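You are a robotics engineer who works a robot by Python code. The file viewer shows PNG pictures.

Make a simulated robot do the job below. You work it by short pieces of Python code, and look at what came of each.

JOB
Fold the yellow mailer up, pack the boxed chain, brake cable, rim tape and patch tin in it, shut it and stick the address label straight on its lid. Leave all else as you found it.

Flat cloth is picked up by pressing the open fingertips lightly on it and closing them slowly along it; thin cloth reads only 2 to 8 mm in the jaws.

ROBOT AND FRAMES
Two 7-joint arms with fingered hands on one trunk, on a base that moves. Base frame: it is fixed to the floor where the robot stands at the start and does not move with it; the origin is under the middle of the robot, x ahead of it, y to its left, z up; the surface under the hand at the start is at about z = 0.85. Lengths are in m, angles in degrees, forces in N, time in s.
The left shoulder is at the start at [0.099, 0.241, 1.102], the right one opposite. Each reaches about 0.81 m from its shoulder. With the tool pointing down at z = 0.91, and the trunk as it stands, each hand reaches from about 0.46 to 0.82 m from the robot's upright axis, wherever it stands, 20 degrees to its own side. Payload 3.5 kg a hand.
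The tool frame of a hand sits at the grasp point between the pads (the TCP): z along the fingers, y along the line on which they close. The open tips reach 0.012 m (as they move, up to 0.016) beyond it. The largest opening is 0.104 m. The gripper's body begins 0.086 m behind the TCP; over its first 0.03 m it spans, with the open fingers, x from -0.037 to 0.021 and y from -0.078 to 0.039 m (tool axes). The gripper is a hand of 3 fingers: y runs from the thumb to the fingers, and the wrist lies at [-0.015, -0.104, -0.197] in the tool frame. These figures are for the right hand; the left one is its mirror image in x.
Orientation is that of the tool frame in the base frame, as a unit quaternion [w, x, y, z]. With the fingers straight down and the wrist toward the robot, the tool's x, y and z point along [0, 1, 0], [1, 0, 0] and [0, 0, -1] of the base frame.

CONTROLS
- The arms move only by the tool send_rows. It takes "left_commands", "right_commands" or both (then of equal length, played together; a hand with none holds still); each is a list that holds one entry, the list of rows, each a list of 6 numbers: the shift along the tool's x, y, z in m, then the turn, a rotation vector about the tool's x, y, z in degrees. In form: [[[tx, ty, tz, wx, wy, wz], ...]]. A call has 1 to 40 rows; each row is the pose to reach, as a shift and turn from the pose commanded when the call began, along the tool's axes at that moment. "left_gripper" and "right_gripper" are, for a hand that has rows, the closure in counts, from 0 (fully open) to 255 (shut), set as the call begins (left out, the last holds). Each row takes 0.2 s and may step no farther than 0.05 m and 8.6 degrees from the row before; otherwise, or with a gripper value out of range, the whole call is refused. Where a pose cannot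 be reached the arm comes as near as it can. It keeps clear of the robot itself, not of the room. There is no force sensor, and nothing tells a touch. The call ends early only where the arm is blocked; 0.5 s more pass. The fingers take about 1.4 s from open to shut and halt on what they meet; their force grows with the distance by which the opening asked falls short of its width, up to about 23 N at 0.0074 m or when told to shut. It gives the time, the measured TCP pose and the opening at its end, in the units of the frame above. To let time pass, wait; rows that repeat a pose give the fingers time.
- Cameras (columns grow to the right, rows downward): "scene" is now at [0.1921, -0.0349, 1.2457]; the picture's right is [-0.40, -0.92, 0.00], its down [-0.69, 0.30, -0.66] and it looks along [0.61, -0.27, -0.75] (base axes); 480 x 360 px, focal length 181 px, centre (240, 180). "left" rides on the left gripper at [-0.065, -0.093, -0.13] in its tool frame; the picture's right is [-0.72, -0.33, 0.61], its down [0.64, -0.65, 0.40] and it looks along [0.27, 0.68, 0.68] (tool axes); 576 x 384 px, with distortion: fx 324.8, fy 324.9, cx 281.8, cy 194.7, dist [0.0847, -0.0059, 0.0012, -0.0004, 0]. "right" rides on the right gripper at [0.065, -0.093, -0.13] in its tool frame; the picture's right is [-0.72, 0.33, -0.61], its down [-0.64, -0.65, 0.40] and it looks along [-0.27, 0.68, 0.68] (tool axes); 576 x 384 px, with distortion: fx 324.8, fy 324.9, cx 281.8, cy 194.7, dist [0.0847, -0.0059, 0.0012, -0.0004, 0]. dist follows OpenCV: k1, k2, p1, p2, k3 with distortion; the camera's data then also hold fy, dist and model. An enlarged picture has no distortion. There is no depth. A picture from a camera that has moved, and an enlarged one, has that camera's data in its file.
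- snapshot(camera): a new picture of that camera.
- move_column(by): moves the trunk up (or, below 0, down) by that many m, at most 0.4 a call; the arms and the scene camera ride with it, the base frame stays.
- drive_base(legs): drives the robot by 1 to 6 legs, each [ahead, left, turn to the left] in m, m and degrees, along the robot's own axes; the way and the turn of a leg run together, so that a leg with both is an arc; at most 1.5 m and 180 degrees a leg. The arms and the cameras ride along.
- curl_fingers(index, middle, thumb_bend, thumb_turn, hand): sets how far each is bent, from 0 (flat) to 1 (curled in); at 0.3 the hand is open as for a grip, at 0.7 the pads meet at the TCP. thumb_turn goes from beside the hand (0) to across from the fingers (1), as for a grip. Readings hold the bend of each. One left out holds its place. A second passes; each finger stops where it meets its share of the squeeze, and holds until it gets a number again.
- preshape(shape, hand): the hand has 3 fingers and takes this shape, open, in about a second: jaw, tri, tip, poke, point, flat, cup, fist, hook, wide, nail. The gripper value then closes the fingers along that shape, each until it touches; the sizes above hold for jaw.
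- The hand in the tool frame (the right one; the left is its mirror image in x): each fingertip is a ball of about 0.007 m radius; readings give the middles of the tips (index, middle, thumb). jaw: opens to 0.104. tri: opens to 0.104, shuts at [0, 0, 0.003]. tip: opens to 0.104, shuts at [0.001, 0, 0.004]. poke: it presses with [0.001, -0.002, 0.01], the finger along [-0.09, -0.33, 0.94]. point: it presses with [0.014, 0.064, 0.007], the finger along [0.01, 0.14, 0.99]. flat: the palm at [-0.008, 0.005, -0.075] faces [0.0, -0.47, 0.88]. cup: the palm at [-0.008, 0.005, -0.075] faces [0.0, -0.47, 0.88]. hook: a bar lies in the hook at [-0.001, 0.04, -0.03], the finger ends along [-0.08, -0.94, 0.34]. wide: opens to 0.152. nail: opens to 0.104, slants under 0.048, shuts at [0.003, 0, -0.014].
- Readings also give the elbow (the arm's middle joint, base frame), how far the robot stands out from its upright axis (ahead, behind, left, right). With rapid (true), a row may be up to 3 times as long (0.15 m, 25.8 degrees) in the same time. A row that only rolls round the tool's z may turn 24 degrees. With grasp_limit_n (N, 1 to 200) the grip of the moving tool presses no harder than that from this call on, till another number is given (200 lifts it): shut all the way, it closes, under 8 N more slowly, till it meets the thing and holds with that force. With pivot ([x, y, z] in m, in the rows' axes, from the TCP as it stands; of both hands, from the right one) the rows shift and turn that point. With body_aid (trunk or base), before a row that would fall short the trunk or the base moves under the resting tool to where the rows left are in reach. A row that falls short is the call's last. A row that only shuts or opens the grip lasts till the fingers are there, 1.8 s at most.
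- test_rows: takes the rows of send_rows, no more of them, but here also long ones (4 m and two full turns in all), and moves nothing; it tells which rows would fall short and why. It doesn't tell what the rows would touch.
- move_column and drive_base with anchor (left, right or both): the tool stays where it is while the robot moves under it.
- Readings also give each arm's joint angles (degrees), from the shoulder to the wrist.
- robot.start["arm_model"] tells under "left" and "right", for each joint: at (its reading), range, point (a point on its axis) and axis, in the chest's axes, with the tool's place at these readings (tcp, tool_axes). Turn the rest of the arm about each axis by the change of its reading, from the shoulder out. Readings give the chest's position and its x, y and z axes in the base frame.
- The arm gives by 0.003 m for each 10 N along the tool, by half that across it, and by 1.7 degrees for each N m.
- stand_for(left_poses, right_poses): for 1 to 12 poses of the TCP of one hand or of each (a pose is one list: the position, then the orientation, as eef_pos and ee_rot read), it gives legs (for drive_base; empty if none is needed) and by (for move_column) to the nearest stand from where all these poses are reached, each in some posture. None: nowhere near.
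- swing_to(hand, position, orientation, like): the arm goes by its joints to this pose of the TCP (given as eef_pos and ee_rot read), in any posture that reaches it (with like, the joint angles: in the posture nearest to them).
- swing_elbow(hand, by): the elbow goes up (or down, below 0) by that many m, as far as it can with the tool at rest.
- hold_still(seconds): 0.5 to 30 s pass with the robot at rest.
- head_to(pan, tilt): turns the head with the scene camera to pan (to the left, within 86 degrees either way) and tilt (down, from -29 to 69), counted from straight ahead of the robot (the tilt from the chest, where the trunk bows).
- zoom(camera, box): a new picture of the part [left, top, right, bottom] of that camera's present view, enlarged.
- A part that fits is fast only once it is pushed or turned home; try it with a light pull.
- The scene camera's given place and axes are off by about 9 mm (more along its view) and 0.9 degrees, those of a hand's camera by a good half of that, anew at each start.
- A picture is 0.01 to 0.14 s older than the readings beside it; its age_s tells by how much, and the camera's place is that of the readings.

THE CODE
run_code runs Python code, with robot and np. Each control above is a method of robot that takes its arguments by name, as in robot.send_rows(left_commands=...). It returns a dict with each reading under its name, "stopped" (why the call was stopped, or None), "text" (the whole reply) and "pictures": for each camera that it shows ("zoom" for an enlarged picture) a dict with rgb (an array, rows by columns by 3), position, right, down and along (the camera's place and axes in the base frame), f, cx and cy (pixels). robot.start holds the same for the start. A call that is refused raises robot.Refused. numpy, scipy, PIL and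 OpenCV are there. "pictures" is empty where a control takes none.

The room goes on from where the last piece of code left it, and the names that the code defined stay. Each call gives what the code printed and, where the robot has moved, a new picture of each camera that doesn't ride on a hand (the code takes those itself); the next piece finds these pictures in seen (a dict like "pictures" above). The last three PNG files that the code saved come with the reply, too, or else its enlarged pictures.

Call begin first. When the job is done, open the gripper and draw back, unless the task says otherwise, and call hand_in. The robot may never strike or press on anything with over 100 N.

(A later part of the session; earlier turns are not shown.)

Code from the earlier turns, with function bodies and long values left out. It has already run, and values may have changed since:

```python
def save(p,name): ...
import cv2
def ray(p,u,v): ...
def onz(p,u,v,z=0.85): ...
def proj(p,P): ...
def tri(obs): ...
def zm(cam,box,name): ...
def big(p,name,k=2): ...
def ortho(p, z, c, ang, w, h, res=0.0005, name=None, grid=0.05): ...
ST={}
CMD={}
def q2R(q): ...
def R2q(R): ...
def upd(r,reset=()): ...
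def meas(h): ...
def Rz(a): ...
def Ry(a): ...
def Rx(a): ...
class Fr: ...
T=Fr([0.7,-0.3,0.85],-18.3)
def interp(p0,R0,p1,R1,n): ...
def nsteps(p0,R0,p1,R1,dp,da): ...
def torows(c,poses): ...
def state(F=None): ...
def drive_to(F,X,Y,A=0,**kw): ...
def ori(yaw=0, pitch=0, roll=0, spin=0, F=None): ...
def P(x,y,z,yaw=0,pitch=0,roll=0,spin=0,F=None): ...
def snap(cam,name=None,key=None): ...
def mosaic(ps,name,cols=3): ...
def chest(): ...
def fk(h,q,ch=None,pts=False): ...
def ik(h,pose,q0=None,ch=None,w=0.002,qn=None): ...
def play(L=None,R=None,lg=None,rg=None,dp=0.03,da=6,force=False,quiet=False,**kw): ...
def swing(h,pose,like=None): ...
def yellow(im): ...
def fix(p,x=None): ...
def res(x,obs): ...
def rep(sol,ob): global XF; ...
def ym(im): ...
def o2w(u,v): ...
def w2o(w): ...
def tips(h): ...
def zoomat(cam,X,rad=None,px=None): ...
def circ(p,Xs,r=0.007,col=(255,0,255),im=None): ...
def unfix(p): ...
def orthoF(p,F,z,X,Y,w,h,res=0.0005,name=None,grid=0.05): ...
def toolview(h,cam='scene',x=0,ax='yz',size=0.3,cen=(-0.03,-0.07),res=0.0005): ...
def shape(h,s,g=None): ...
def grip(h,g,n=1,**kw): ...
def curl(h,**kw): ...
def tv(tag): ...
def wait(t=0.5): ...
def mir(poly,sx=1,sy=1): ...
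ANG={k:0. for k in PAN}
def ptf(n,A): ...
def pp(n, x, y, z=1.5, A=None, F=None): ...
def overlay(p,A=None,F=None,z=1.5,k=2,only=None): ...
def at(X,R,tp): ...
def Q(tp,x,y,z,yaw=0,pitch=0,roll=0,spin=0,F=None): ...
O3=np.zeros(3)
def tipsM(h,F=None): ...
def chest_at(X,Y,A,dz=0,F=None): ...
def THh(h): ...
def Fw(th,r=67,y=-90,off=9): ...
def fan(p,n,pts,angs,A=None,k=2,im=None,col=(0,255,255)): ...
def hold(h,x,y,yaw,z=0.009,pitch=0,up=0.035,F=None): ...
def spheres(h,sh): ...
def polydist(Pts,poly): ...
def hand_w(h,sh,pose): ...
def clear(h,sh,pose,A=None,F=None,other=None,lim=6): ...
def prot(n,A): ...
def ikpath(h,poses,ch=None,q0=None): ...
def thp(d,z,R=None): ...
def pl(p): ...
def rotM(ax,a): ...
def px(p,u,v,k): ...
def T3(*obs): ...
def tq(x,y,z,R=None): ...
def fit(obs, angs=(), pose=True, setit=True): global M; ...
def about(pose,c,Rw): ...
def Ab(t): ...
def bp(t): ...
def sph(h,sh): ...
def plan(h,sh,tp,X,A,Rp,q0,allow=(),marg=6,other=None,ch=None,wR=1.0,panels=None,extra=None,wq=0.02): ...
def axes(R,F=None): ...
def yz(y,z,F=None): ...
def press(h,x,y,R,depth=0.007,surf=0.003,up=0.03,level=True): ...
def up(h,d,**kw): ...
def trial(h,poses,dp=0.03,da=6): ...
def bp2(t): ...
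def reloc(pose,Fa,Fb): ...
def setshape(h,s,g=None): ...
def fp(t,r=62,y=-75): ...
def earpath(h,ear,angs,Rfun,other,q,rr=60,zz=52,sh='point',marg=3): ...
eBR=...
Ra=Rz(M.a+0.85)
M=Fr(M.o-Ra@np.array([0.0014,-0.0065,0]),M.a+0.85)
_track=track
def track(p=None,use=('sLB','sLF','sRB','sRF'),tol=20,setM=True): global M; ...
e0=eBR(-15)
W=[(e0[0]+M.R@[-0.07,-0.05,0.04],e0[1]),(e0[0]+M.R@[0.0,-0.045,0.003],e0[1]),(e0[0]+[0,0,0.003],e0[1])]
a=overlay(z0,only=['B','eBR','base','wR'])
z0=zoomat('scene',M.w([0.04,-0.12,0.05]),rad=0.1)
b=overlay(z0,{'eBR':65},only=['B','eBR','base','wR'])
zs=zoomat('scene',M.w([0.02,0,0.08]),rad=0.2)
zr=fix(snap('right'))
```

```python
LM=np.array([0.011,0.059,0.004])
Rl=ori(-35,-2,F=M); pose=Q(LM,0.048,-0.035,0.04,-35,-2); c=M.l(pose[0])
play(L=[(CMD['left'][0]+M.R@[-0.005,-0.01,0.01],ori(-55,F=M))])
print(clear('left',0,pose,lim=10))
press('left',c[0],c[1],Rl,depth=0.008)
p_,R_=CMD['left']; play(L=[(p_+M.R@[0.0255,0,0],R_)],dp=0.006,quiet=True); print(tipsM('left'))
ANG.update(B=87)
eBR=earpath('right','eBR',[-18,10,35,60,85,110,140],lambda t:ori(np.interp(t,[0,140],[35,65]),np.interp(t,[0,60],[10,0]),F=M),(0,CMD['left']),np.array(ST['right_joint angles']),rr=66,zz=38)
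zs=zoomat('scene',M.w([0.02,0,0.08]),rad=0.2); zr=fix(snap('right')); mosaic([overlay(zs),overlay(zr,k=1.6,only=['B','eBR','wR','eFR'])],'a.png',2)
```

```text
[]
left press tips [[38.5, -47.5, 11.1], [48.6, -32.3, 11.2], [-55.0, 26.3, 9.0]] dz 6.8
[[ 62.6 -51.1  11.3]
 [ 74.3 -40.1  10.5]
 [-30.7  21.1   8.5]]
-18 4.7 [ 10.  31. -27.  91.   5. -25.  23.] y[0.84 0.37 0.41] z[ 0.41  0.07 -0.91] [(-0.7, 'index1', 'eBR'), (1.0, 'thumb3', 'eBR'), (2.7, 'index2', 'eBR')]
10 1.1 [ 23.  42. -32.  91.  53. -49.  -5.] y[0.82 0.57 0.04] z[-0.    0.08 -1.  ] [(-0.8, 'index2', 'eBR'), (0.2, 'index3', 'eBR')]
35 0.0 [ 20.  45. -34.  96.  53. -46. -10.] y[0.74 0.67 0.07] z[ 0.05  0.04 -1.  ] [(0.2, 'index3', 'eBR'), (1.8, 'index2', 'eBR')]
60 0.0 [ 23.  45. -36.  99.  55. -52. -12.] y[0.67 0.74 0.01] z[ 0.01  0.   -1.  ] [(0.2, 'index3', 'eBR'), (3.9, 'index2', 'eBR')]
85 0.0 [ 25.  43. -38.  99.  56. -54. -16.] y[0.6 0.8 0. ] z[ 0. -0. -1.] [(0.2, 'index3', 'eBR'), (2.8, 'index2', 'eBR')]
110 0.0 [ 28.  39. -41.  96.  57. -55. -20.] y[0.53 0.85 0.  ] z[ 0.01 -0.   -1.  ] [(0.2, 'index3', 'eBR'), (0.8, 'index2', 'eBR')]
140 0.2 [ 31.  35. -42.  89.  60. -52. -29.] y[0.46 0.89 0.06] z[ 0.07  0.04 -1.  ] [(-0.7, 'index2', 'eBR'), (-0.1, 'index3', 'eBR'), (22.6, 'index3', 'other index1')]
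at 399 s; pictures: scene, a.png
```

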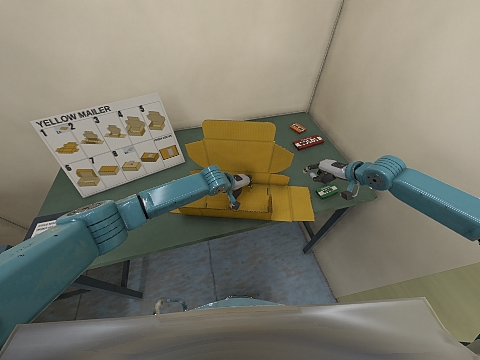

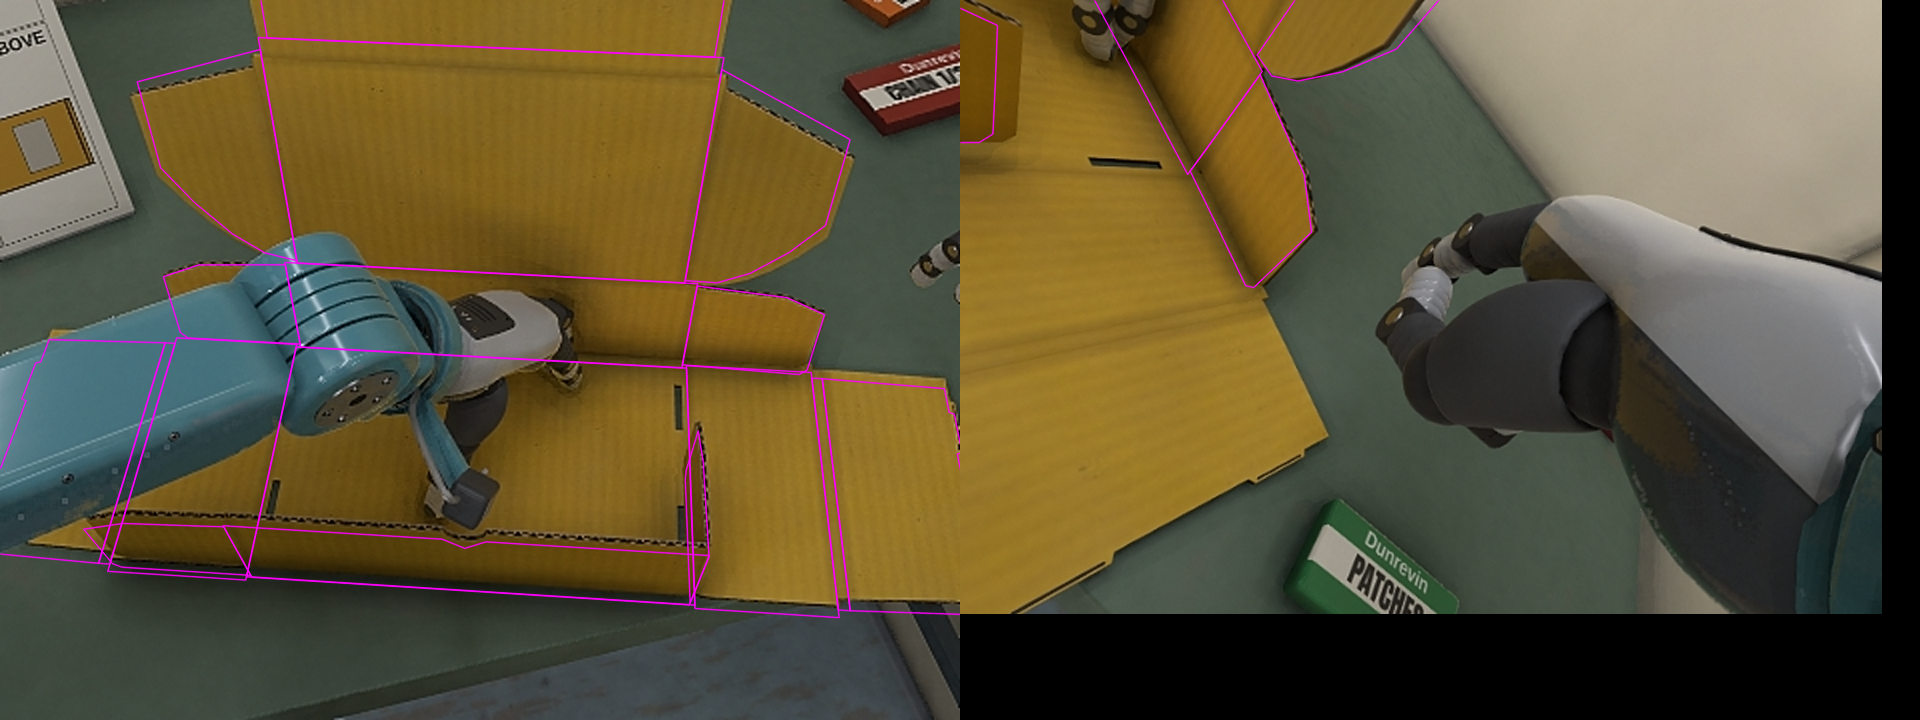

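```python
fit([(zs,678,407,2,'base',43.2,-118.9),(zs,276,480,2,'base',-26.6,118.9),(zs,681,506,2,'base',-26.6,-118.9),(zs,945,379,2,'iR',76,-285.5),(zs,253,54,2,'lid',317,114.5),(zs,726,74,2,'lid',317,-114.5),(zs,853,158,2,'wR',286,-182.5),(zs,695,284,2,'B',159,-122),(zs,826,313,2,'eBR',141,-199,1.5),(zs,699,424,2,'eFR',-141,-199,1.5),(zs,85,520,2,'eFL',-141,199,1.5),(zr,1125-960,162,1.6,'base',43.2,-118.9),(zr,1315-960,229,1.6,'eBR',141,-199,1.5),(zr,1328-960,436,1.6,'iR',76,-285.5)],('B','lid','F','wR','eBR','eFR'))
print(tipsM('left'),[c for c in clear('left',0,meas('left'),lim=8) if c[2] not in('base','table')])
```

```text
dpose [ 6.6  0.2 -0.1] {'B': 91.1, 'lid': 0.0, 'F': 80.7, 'wR': 17.0, 'eBR': 1.9, 'eFR': 90.9} res [0.1 0.4 0.3 0.9 0.3 0.7 1.3 1.2 1.3 0.9 0.4 1.7 1.7 1.6]
[[ 56.1 -51.1  11.3]
 [ 67.8 -40.1  10.5]
 [-37.4  20.8   8.5]] [(2.1, 'middle2', 'B'), (2.7, 'middle1', 'B'), (3.4, 'middle3', 'B')]
at 399 s; pictures: none, as the robot has not moved
```

```python
p_,R_=CMD['left']; play(L=[(p_+[0,0,0.018],R_)],quiet=True); grip('left',90); wait(0.5)
lm=np.array(ST['left_fingertips'][1]); pose=Q(lm,0.0675,-0.04,0.02,-35,0); c=M.l(pose[0])
press('left',c[0],c[1],pose[1],depth=0.008,up=0.006)
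ANG.update(B=87)
e0=eBR(-18)
W=[(e0[0]+M.R@[-0.005,-0.045,0.003],e0[1]),(e0[0]+[0,0,0.002],e0[1])]
for a in trial('right',W): print(clear('right','point',a),end='')
play(R=W,dp=0.02)
z0=zoomat('scene',M.w([0.04,-0.12,0.05]),rad=0.1); a=overlay(z0,only=['B','eBR','base','wR'])
play(R=[eBR(t) for t in range(-10,41,10)],dp=0.012)
z0=zoomat('scene',M.w([0.04,-0.12,0.05]),rad=0.1); b=overlay(z0,{'eBR':40},only=['B','eBR','base','wR'])
mosaic([a,b],'a.png',2)
```

```text
left press tips [[57.3, -56.5, 13.2], [67.6, -41.1, 13.5], [-5.9, -2.7, 13.1]] dz 9.7
4 every row is in reach
[][][][(-1.7, 'thumb3', 'eBR'), (4.2, 'index1', 'eBR')]
at 407 s; pictures: scene, a.png
```

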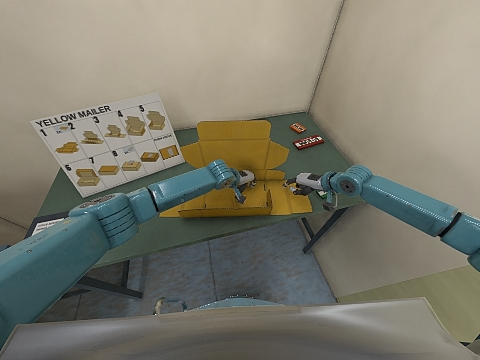

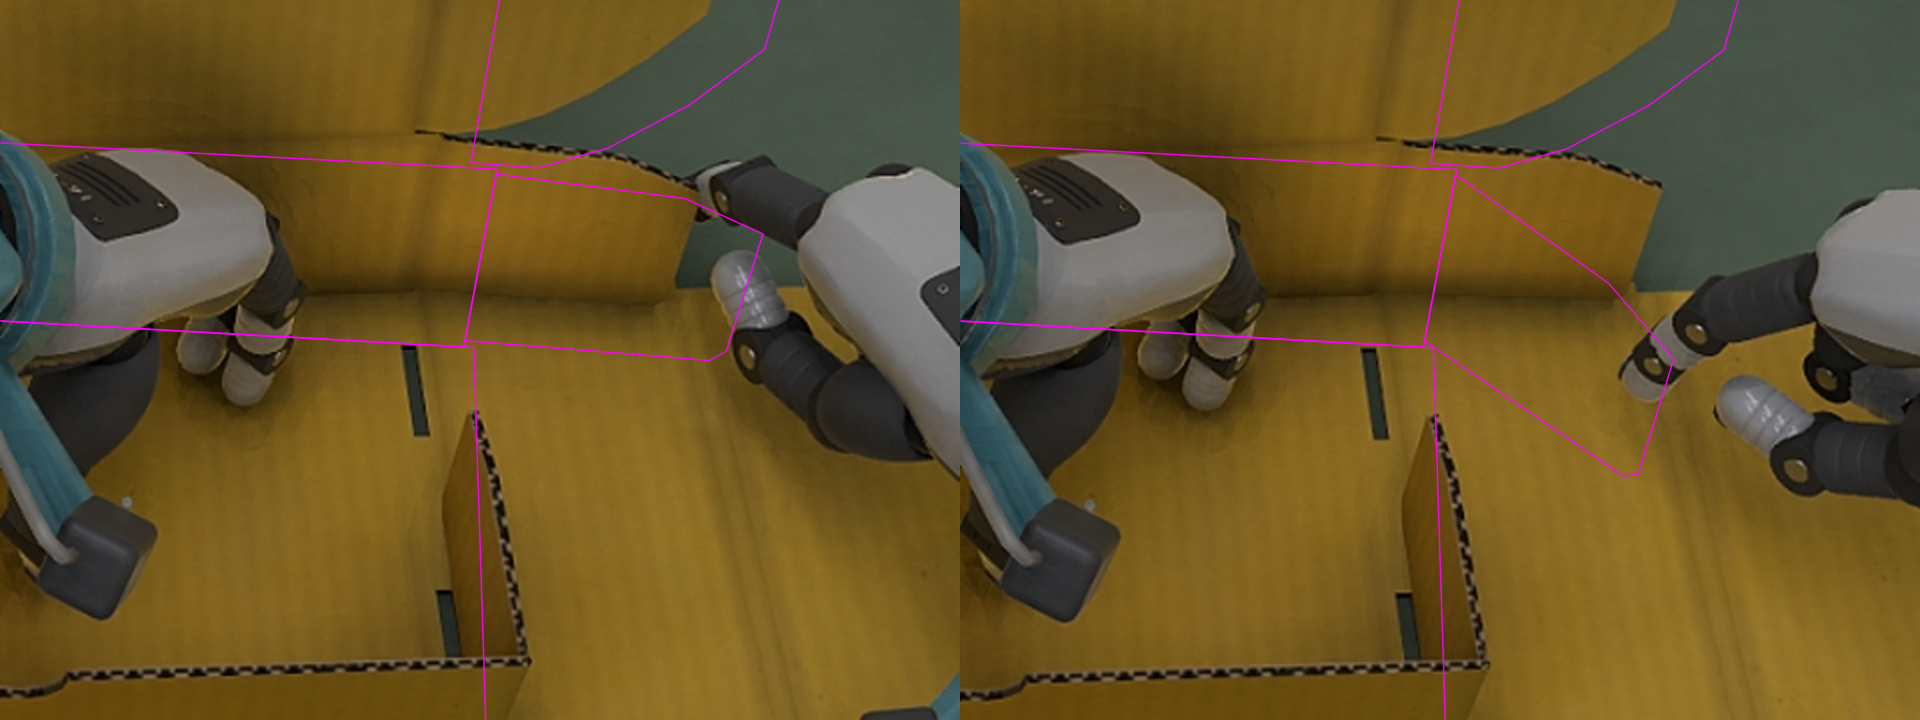

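```python
p_,R_=CMD['left']; play(L=[(p_+[0,0,0.003],R_)],quiet=True)
p_,R_=CMD['right']; play(R=[(p_+M.R@[0,-0.04,0.02],R_)])
zs=zoomat('scene',M.w([0.02,0,0.08]),rad=0.2); zr=fix(snap('right')); mosaic([overlay(zs),overlay(zr,k=1.6,only=['B','eBR','wR','eFR'])],'a.png',2)
```

```text
at 408 s; pictures: scene, a.png
```

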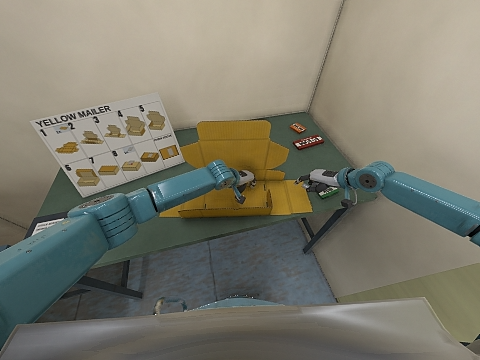

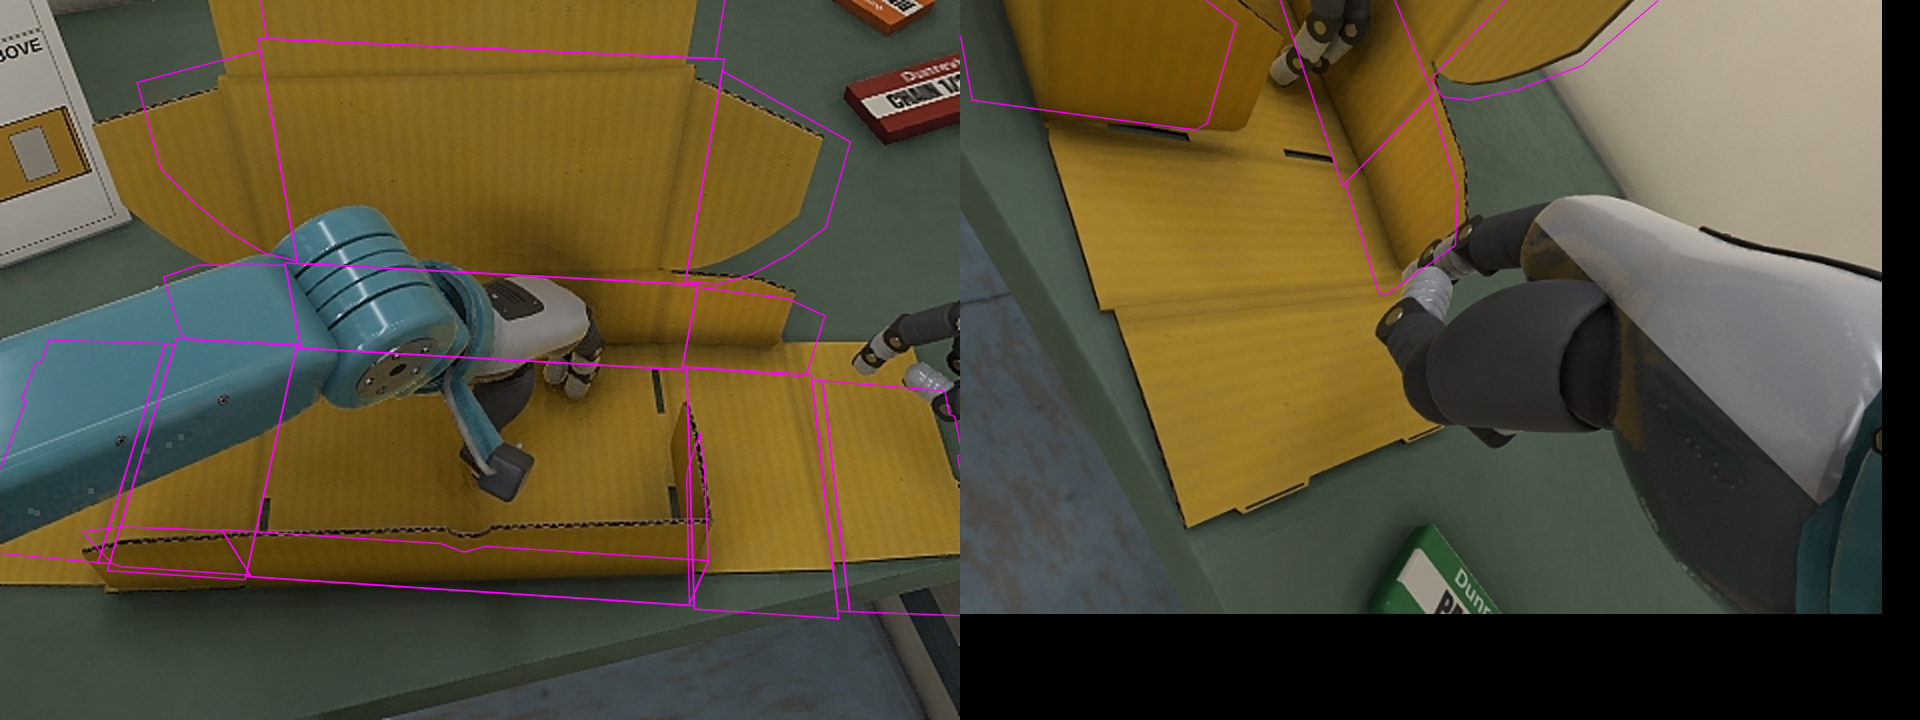

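```python
fit([(zs,658,391,2,'base',43.2,-118.9),(zs,266,499,2,'base',-26.6,118.9),(zs,672,487,2,'base',-26.6,-118.9),(zs,219,77,2,'lid',317,114.5),(zs,695,65,2,'lid',317,-114.5),(zs,823,138,2,'wR',286,-182.5),(zs,94,125,2,'wL',286,182.5),(zs,672,270,2,'B',159,-122),(zs,796,293,2,'eBR',141,-199,1.5),(zs,686,403,2,'eFR',-141,-199,1.5),(zs,83,552,2,'eFL',-141,199,1.5),(zs,471,533,2,'F',-147.5,0,1.5),(zr,1309-960,156,1.6,'base',43.2,-118.9),(zr,1187-960,526,1.6,'iR',-76,-285.5),(zr,1102-960,309,1.6,'oR',-83,-203.5)],('B','lid','F','wR','eBR','eFR'))
print(tipsM('left'),[c for c in clear('left',90,meas('left'),lim=8) if c[2] not in('base','table')])
```

```text
dpose [7.6 6.8 6.1] {'B': 93.3, 'lid': -0.8, 'F': 82.2, 'wR': 17.1, 'eBR': 5.6, 'eFR': 91.1} res [0.8 0.5 0.5 0.6 0.5 1.2 0.6 0.7 0.4 1.6 0.5 0.8 1.2 2.6 1. ]
[[ 42.2 -67.5  11.5]
 [ 53.7 -53.8  10.9]
 [-15.1  -8.3  10.8]] [(7.4, 'middle1', 'B')]
at 408 s; pictures: none, as the robot has not moved
```

```python
IXm=np.array([0.012,0.066,-0.001]); oth=(90,CMD['left'])
q=np.array(ST['right_joint angles']); PB=[]
for t in (100,90,76):
    pose,q,c=plan('right','point',IXm,pp('B',81+62,-108,3+7.5,{'B':t}),{'B':min(t,93.3)},ori(30,25,F=M),q,allow=[('index','B')],marg=4,other=oth)
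    PB.append(pose); print(t,round(c,1),q.round(),axes(pose[1]),clear('right','point',pose,{'B':min(t,93)},other=oth,lim=4))
W=[(PB[0][0]+M.R@[-0.01,-0.04,0.04],PB[0][1]),(PB[0][0]+M.R@[-0.005,0,0.025],PB[0][1]),PB[0]]
for a in trial('right',W): print(clear('right','point',a,other=oth),end='')
Bk=ANG['B']; ANG['B']=86
eBR=earpath('right','eBR',[-12,10,35,60,85,110,140],lambda t:ori(np.interp(t,[0,140],[80,65]),np.interp(t,[0,60],[20,10]),F=M),oth,q,rr=64,zz=20); ANG['B']=Bk
```

```text
100 0.4 [ 22.  37. -43.  89.  47. -19.  -5.] y[0.76 0.5  0.41] z[ 0.32  0.26 -0.91] []
90 0.2 [ 16.  30. -34.  88.  36. -16.  -5.] y[0.75 0.44 0.49] z[ 0.43  0.24 -0.87] [(0.2, 'index3', 'B'), (3.4, 'index2', 'B'), (3.8, 'index2', 'lid'), (3.9, 'index2', 'wR')]
76 0.0 [ 20.  30. -34.  86.  37. -23.  -4.] y[0.78 0.45 0.43] z[ 0.37  0.21 -0.9 ] [(0.2, 'index3', 'B')]
5 every row is in reach
[][][(2.7, 'index2', 'wR'), (3.6, 'index3', 'wR')][][]-12 5.1 [ 47.  18. -13.  32.  70. -63. -93.] y[0.4  0.9  0.16] z[ 0.18  0.09 -0.98] []
10 73.1 [  35.   18.    2.   41.   83.  -64. -145.] y[-0.05  0.98  0.21] z[ 0.7   0.19 -0.69] [(-7.6, 'index2', 'eBR'), (-4.7, 'index3', 'eBR')]
35 0.5 [  50.   18.   -7.   22.   73.  -75. -107.] y[0.24 0.94 0.25] z[ 0.11  0.23 -0.97] [(0.2, 'index3', 'eBR'), (3.9, 'index2', 'eBR')]
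60 0.2 [ 44.  19. -10.  36.  71. -79. -95.] y[0.24 0.95 0.21] z[ 0.02  0.21 -0.98] [(0.2, 'index3', 'eBR')]
85 0.2 [ 34.  18.  -9.  55.  69. -77. -83.] y[0.29 0.94 0.2 ] z[ 0.03  0.19 -0.98] [(0.2, 'index3', 'eBR')]
110 0.1 [ 29.  16. -10.  64.  65. -73. -74.] y[0.35 0.92 0.19] z[ 0.06  0.18 -0.98] [(0.2, 'index3', 'eBR'), (2.7, 'index2', 'eBR')]
140 118.6 [ 32.  11.  -1.  42.  81. -71. -66.] y[0.72 0.6  0.34] z[-0.16  0.62 -0.77] [(-0.0, 'index3', 'other index2'), (0.2, 'index3', 'eBR'), (1.8, 'thumb2', 'eFR'), (2.5, 'middle2', 'oR'), (3.1, 'index2', 'eBR'), (3.5, 'thumb3', 'eFR')]
at 408 s; pictures: scene
```

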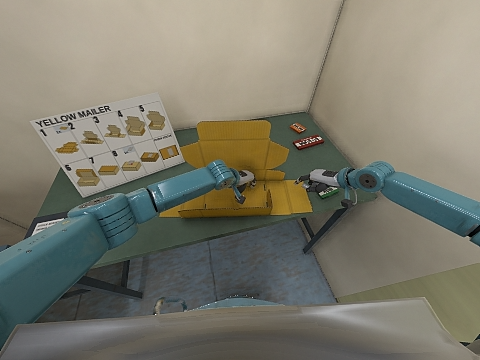

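```python
def lean(h,deg,i=1):
    t=tips(h); ax=t[i]-t[2]; ax[2]=0; ax/=np.linalg.norm(ax); c=t[i].copy(); c[2]-=np.linalg.norm(meas(h)[0][2]-CMD[h][0][2])
    return about(CMD[h],c,cv2.Rodrigues(ax*np.radians(deg))[0])
for d in (-16,-12,12):
    L1=lean('left',d); print(d,axes(L1[1]),[c for c in clear('left',90,(L1[0]+[0,0,0.006],L1[1]),{'B':88},lim=8) if c[2] not in('base','table')])
```

```text
-16 y[ 0.76 -0.65  0.06] z[-0.14 -0.24 -0.96] [(4.5, 'middle1', 'B'), (6.6, 'middle2', 'B')]
-12 y[ 0.76 -0.65  0.05] z[-0.1  -0.19 -0.98] [(6.1, 'middle1', 'B'), (7.9, 'middle2', 'B')]
12 y[ 0.75 -0.66 -0.01] z[ 0.13  0.16 -0.98] []
at 408 s; pictures: none, as the robot has not moved
```

```python
W=[(PB[0][0]+M.R@[-0.025,-0.05,0.04],PB[0][1]),(PB[0][0]+M.R@[-0.012,0,0.02],PB[0][1]),PB[0]]
for a in trial('right',W): print(clear('right','point',a,other=oth),end='')
play(R=W,dp=0.02); play(R=PB[1:],dp=0.006)
zr=fix(snap('right')); a=fan(zr,'B',[('B',159,-122)],range(65,106,5),k=1.6)
play(R=PB[1::-1],dp=0.01); play(R=W[1::-1])
zs=zoomat('scene',M.w([0.02,0,0.1]),rad=0.22); b=fan(zs,'B',[('lid',317,114.5),('lid',317,-114.5)],range(75,106,5),im=overlay(zs,only=['base','F','iR']))
mosaic([a,b],'a.png',2)
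```

```text
6 every row is in reach
[][][][][][]
at 414 s; pictures: scene, a.png
```

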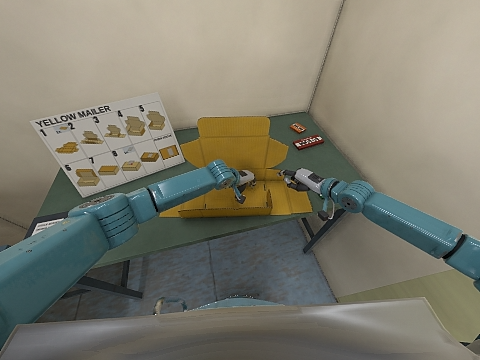

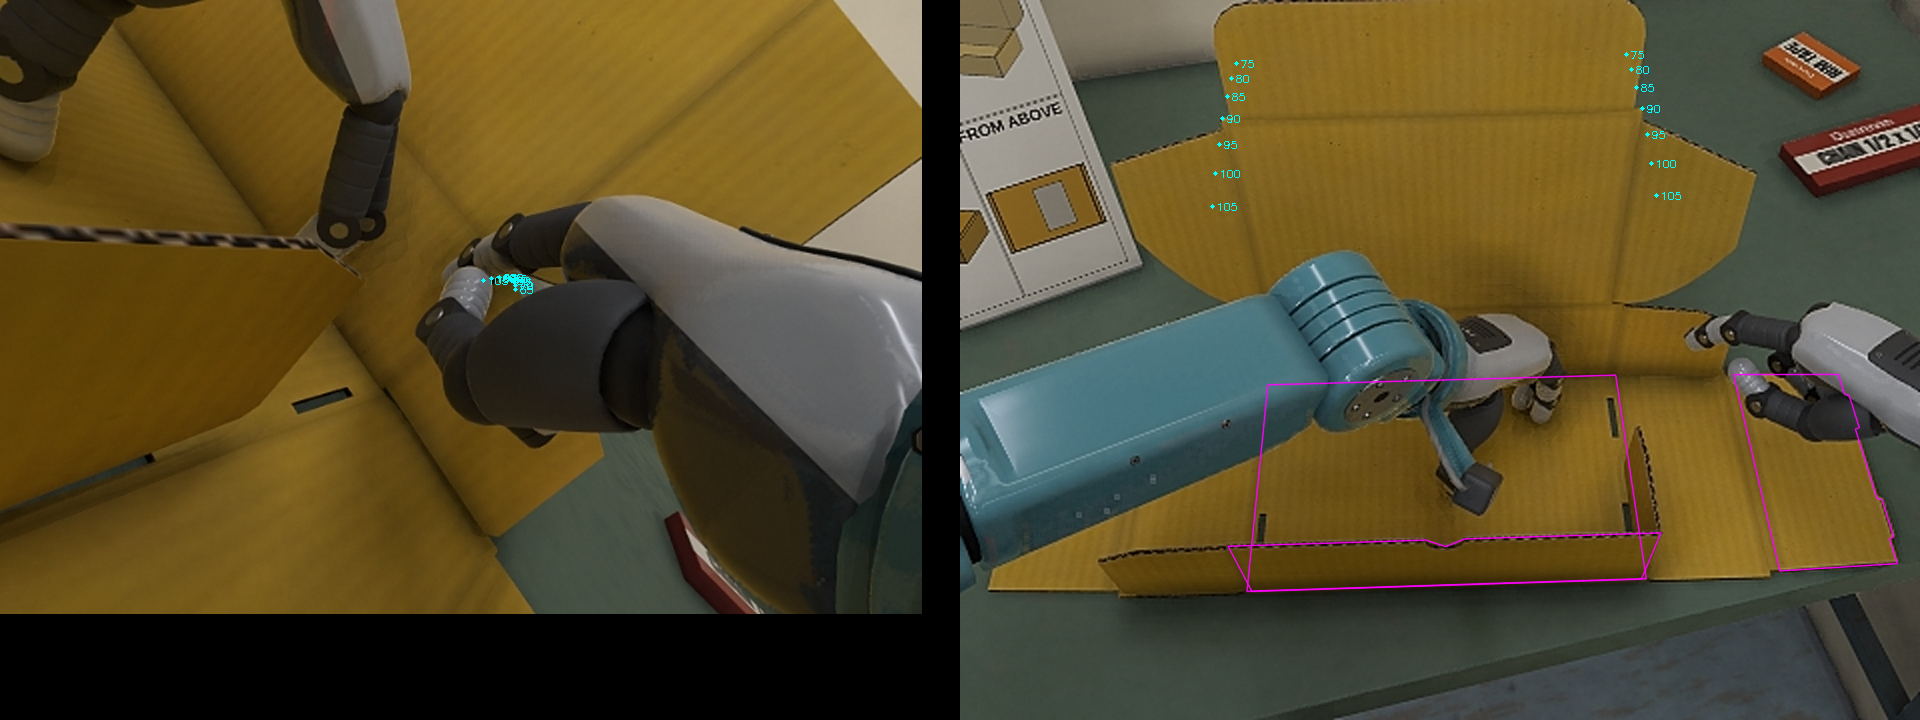

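```python
PB2=at(pp('B',81+62,-108,3+7.5,{'B':66}),PB[2][1],IXm)
play(R=W[1:]+PB[1:]+[PB2],dp=0.01); play(R=PB[::-1],dp=0.01); play(R=W[1::-1])
p_,R_=CMD['left']; play(L=[(p_+[0,0,0.014],R_)],quiet=True)
zs=zoomat('scene',M.w([0.02,0,0.1]),rad=0.22); b=fan(zs,'B',[('lid',317,114.5),('lid',317,-114.5)],range(75,106,5),im=overlay(zs,only=['base','F','iR']))
mosaic([b],'a.png',1)
for dx in (0.008,0.011,0.014): print(dx,[c for c in clear('left',90,(meas('left')[0]+M.R@[dx,0.008,-0.008],meas('left')[1]),{'B':86},lim=8) if c[2] not in('base','table')])
```

```text
0.008 [(5.5, 'middle1', 'B'), (6.3, 'middle2', 'B')]
0.011 [(2.5, 'middle1', 'B'), (3.3, 'middle2', 'B'), (5.7, 'middle3', 'B')]
0.014 [(-0.5, 'middle1', 'B'), (0.3, 'middle2', 'B'), (2.7, 'middle3', 'B')]
at 421 s; pictures: scene, a.png
```

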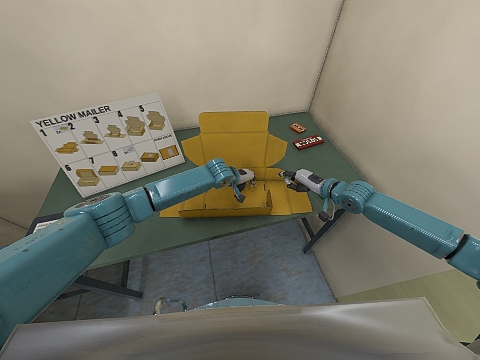

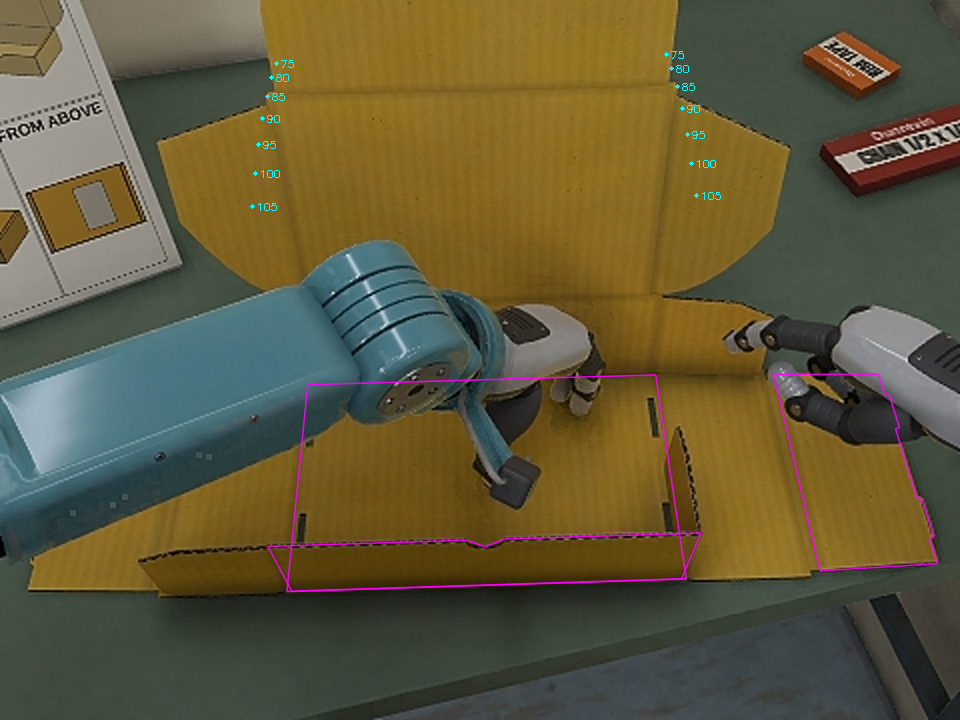

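```python
ANG.update(B=85,eBR=4)
p_,R_=CMD['left']; play(L=[(p_+M.R@[0.0135,0.022,0],R_)],quiet=True); play(L=[(p_+M.R@[0.0135,0.022,-0.014],R_)],dp=0.007,quiet=True); print(tipsM('left'))
oth=(90,CMD['left'])
eBR=earpath('right','eBR',[-14,10,35,60,85,110,140],lambda t:ori(np.interp(t,[0,140],[38,62]),np.interp(t,[0,60],[10,0]),F=M),oth,np.array(ST['right_joint angles']),rr=62,zz=38)
e0=eBR(-14)
W=[(e0[0]+M.R@[-0.05,-0.05,0.03],e0[1]),(e0[0]+M.R@[-0.002,-0.045,0.003],e0[1]),(e0[0]+[0,0,0.002],e0[1])]
for a in trial('right',W): print(clear('right','point',a),end='')
play(R=W,dp=0.02)
z0=zoomat('scene',M.w([0.04,-0.12,0.05]),rad=0.1); a=overlay(z0,only=['B','eBR','base','wR'])
play(R=[eBR(t) for t in range(-10,51,10)],dp=0.012)
z0=zoomat('scene',M.w([0.04,-0.12,0.05]),rad=0.1); b=overlay(z0,{'eBR':50},only=['B','eBR','base','wR'])
mosaic([a,b],'a.png',2)
```

```text
[[ 57.9 -45.9  10.6]
 [ 69.4 -32.1  10.1]
 [ -0.6  13.6  10.4]]
-14 1.3 [ 29.  38. -45.  79.  44. -20.  -2.] y[0.82 0.47 0.33] z[ 0.32  0.1  -0.94] [(-0.2, 'index1', 'eBR'), (2.1, 'index2', 'eBR'), (2.3, 'thumb3', 'eBR')]
10 0.9 [ 40.  39. -45.  72.  72. -49. -25.] y[0.78 0.62 0.02] z[-0.04  0.09 -1.  ] [(-0.8, 'index2', 'eBR'), (0.2, 'index3', 'eBR')]
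35 0.0 [ 35.  43. -45.  81.  70. -45. -27.] y[0.71 0.7  0.07] z[ 0.04  0.05 -1.  ] [(0.2, 'index3', 'eBR'), (1.1, 'index2', 'eBR')]
60 0.0 [ 37.  43. -47.  85.  68. -50. -25.] y[0.66 0.75 0.01] z[ 0.    0.01 -1.  ] [(0.2, 'index3', 'eBR'), (3.7, 'index2', 'eBR')]
85 0.0 [ 37.  42. -48.  86.  67. -51. -26.] y[0.61 0.79 0.  ] z[ 0.  0. -1.] [(0.2, 'index3', 'eBR'), (2.8, 'index2', 'eBR')]
110 0.0 [ 39.  38. -50.  84.  68. -53. -29.] y[0.55 0.83 0.  ] z[ 0. -0. -1.] [(0.2, 'index3', 'eBR'), (1.1, 'index2', 'eBR')]
140 0.1 [ 42.  33. -51.  78.  69. -52. -36.] y[0.49 0.87 0.03] z[ 0.04  0.02 -1.  ] [(-0.6, 'index2', 'eBR'), (-0.0, 'index3', 'eBR')]
5 every row is in reach
[][][][][(0.3, 'thumb3', 'eBR'), (3.8, 'index1', 'eBR'), (5.0, 'index2', 'eBR')]
at 428 s; pictures: scene, a.png
```

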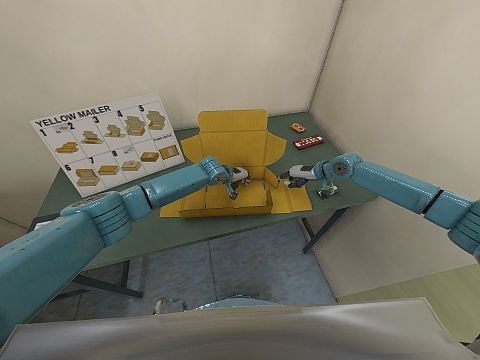

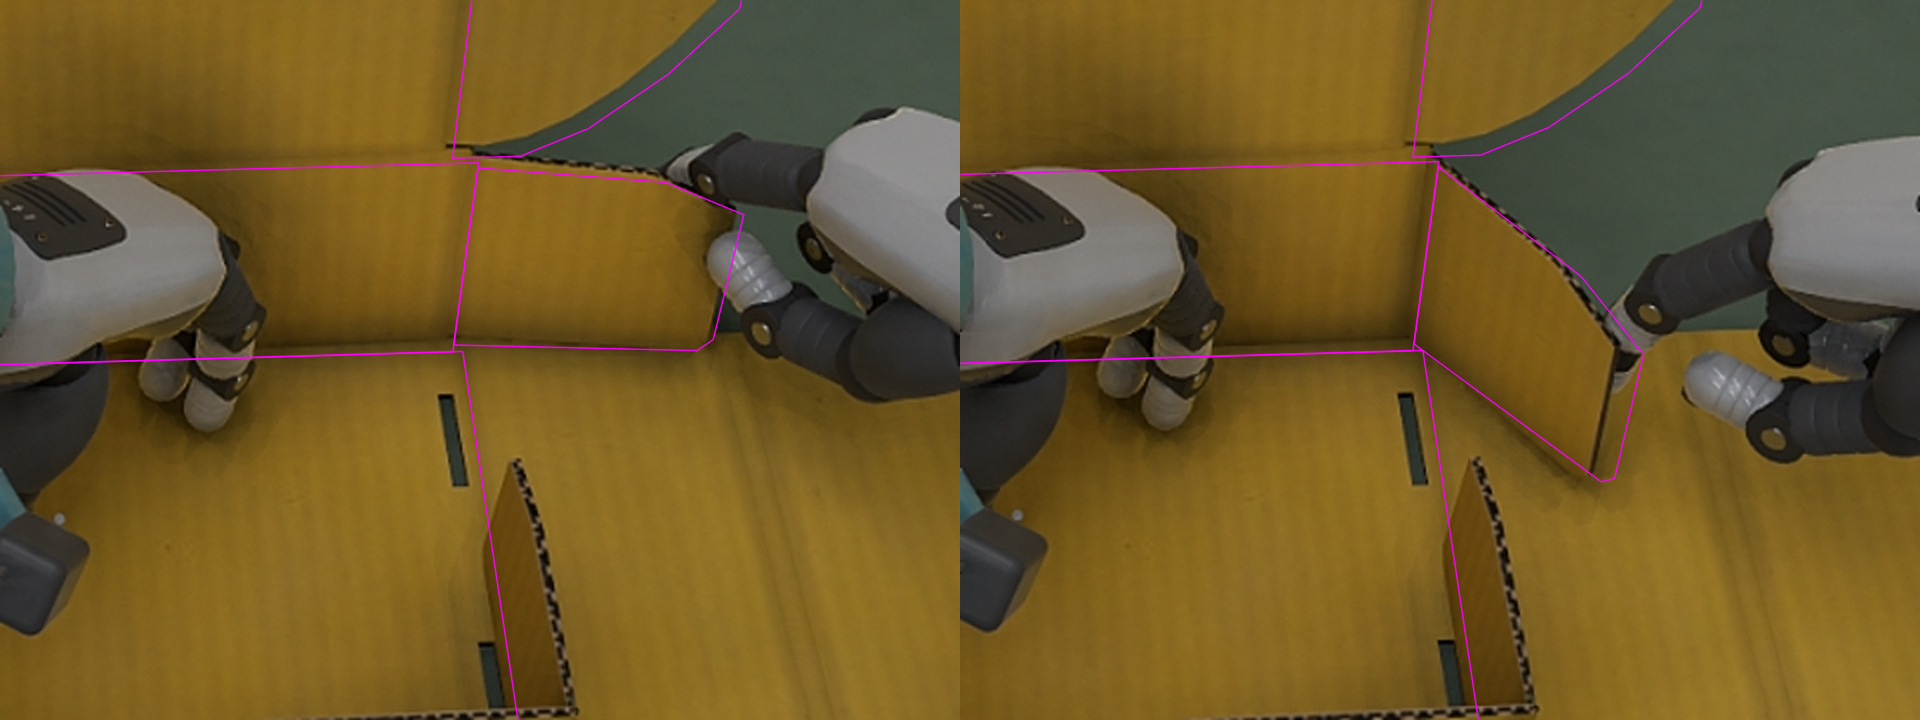

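```python
play(R=[eBR(t) for t in range(55,136,8)],dp=0.012)
z0=zoomat('scene',M.w([0.04,-0.12,0.05]),rad=0.1); a=overlay(z0,{'eBR':135},only=['B','eBR','base','wR'])
play(R=[eBR(t) for t in range(125,64,-10)],dp=0.015)
p_,R_=CMD['right']; play(R=[(p_+M.R@[-0.02,-0.04,0.04],R_)])
z0=zoomat('scene',M.w([0.0,-0.12,0.05]),rad=0.1); b=fan(z0,'eBR',[('eBR',141,-199)],range(70,121,10))
mosaic([a,b],'a.png',2)
```

```text
at 433 s; pictures: scene, a.png
```

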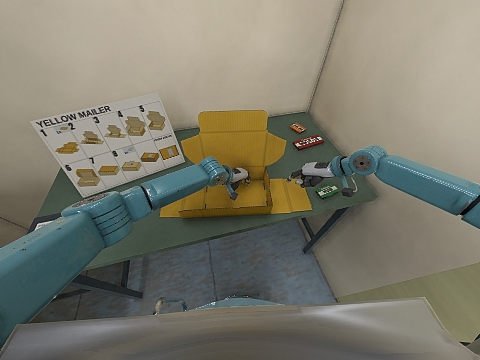

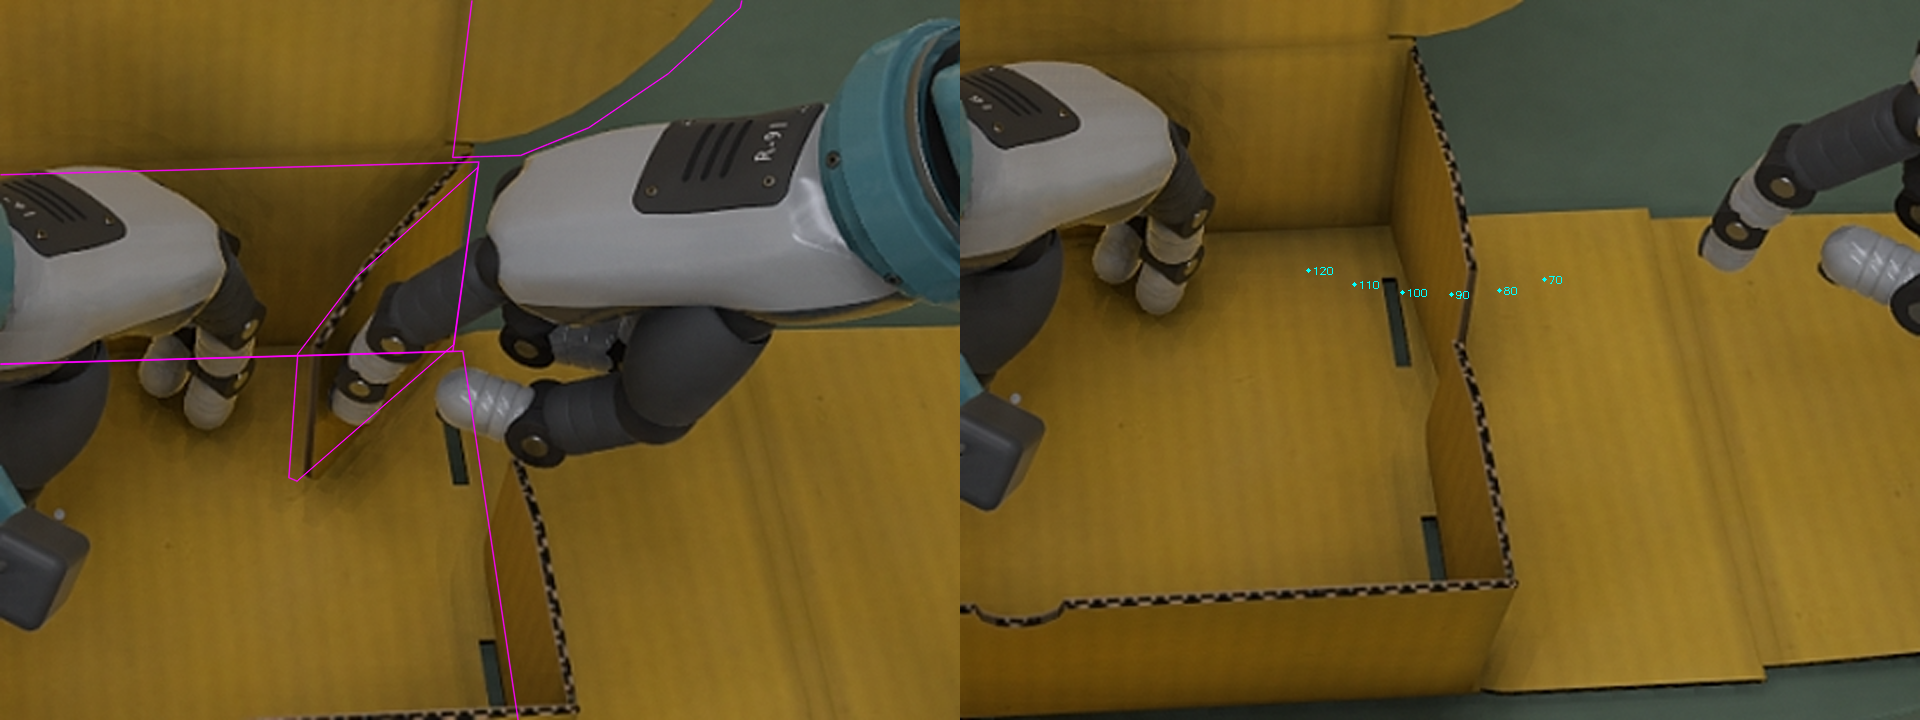

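```python
play(R=[eBR(65)]); play(R=[eBR(t) for t in range(73,146,8)],dp=0.012)
play(R=[eBR(t) for t in range(135,64,-10)],dp=0.015)
p_,R_=CMD['right']; play(R=[(p_+M.R@[-0.02,-0.04,0.04],R_)])
z0=zoomat('scene',M.w([0.0,-0.12,0.05]),rad=0.1); b=fan(z0,'eBR',[('eBR',141,-199)],range(70,121,10))
up('left',0.02); play(L=[Q(O3,-0.03,0.05,0.11,-50)]); play(L=[Q(O3,-0.08,0.22,0.15,-45,5)])
p=track()
zs=zoomat('scene',M.w([0.02,0,0.08]),rad=0.22)
mosaic([b,overlay(zs,{'eBR':92})],'a.png',2)
```

```text
right err(T) mm [-0.   2.3  2.6] deg 0.3
left err(T) mm [-2.3  1.2  2. ] deg 0.5
sLB [ 43.1 119.7] sRB [  48.4 -117.1] shift [2.6 0.3] turn 1.27 res 0.5
at 444 s; pictures: scene, a.png
```

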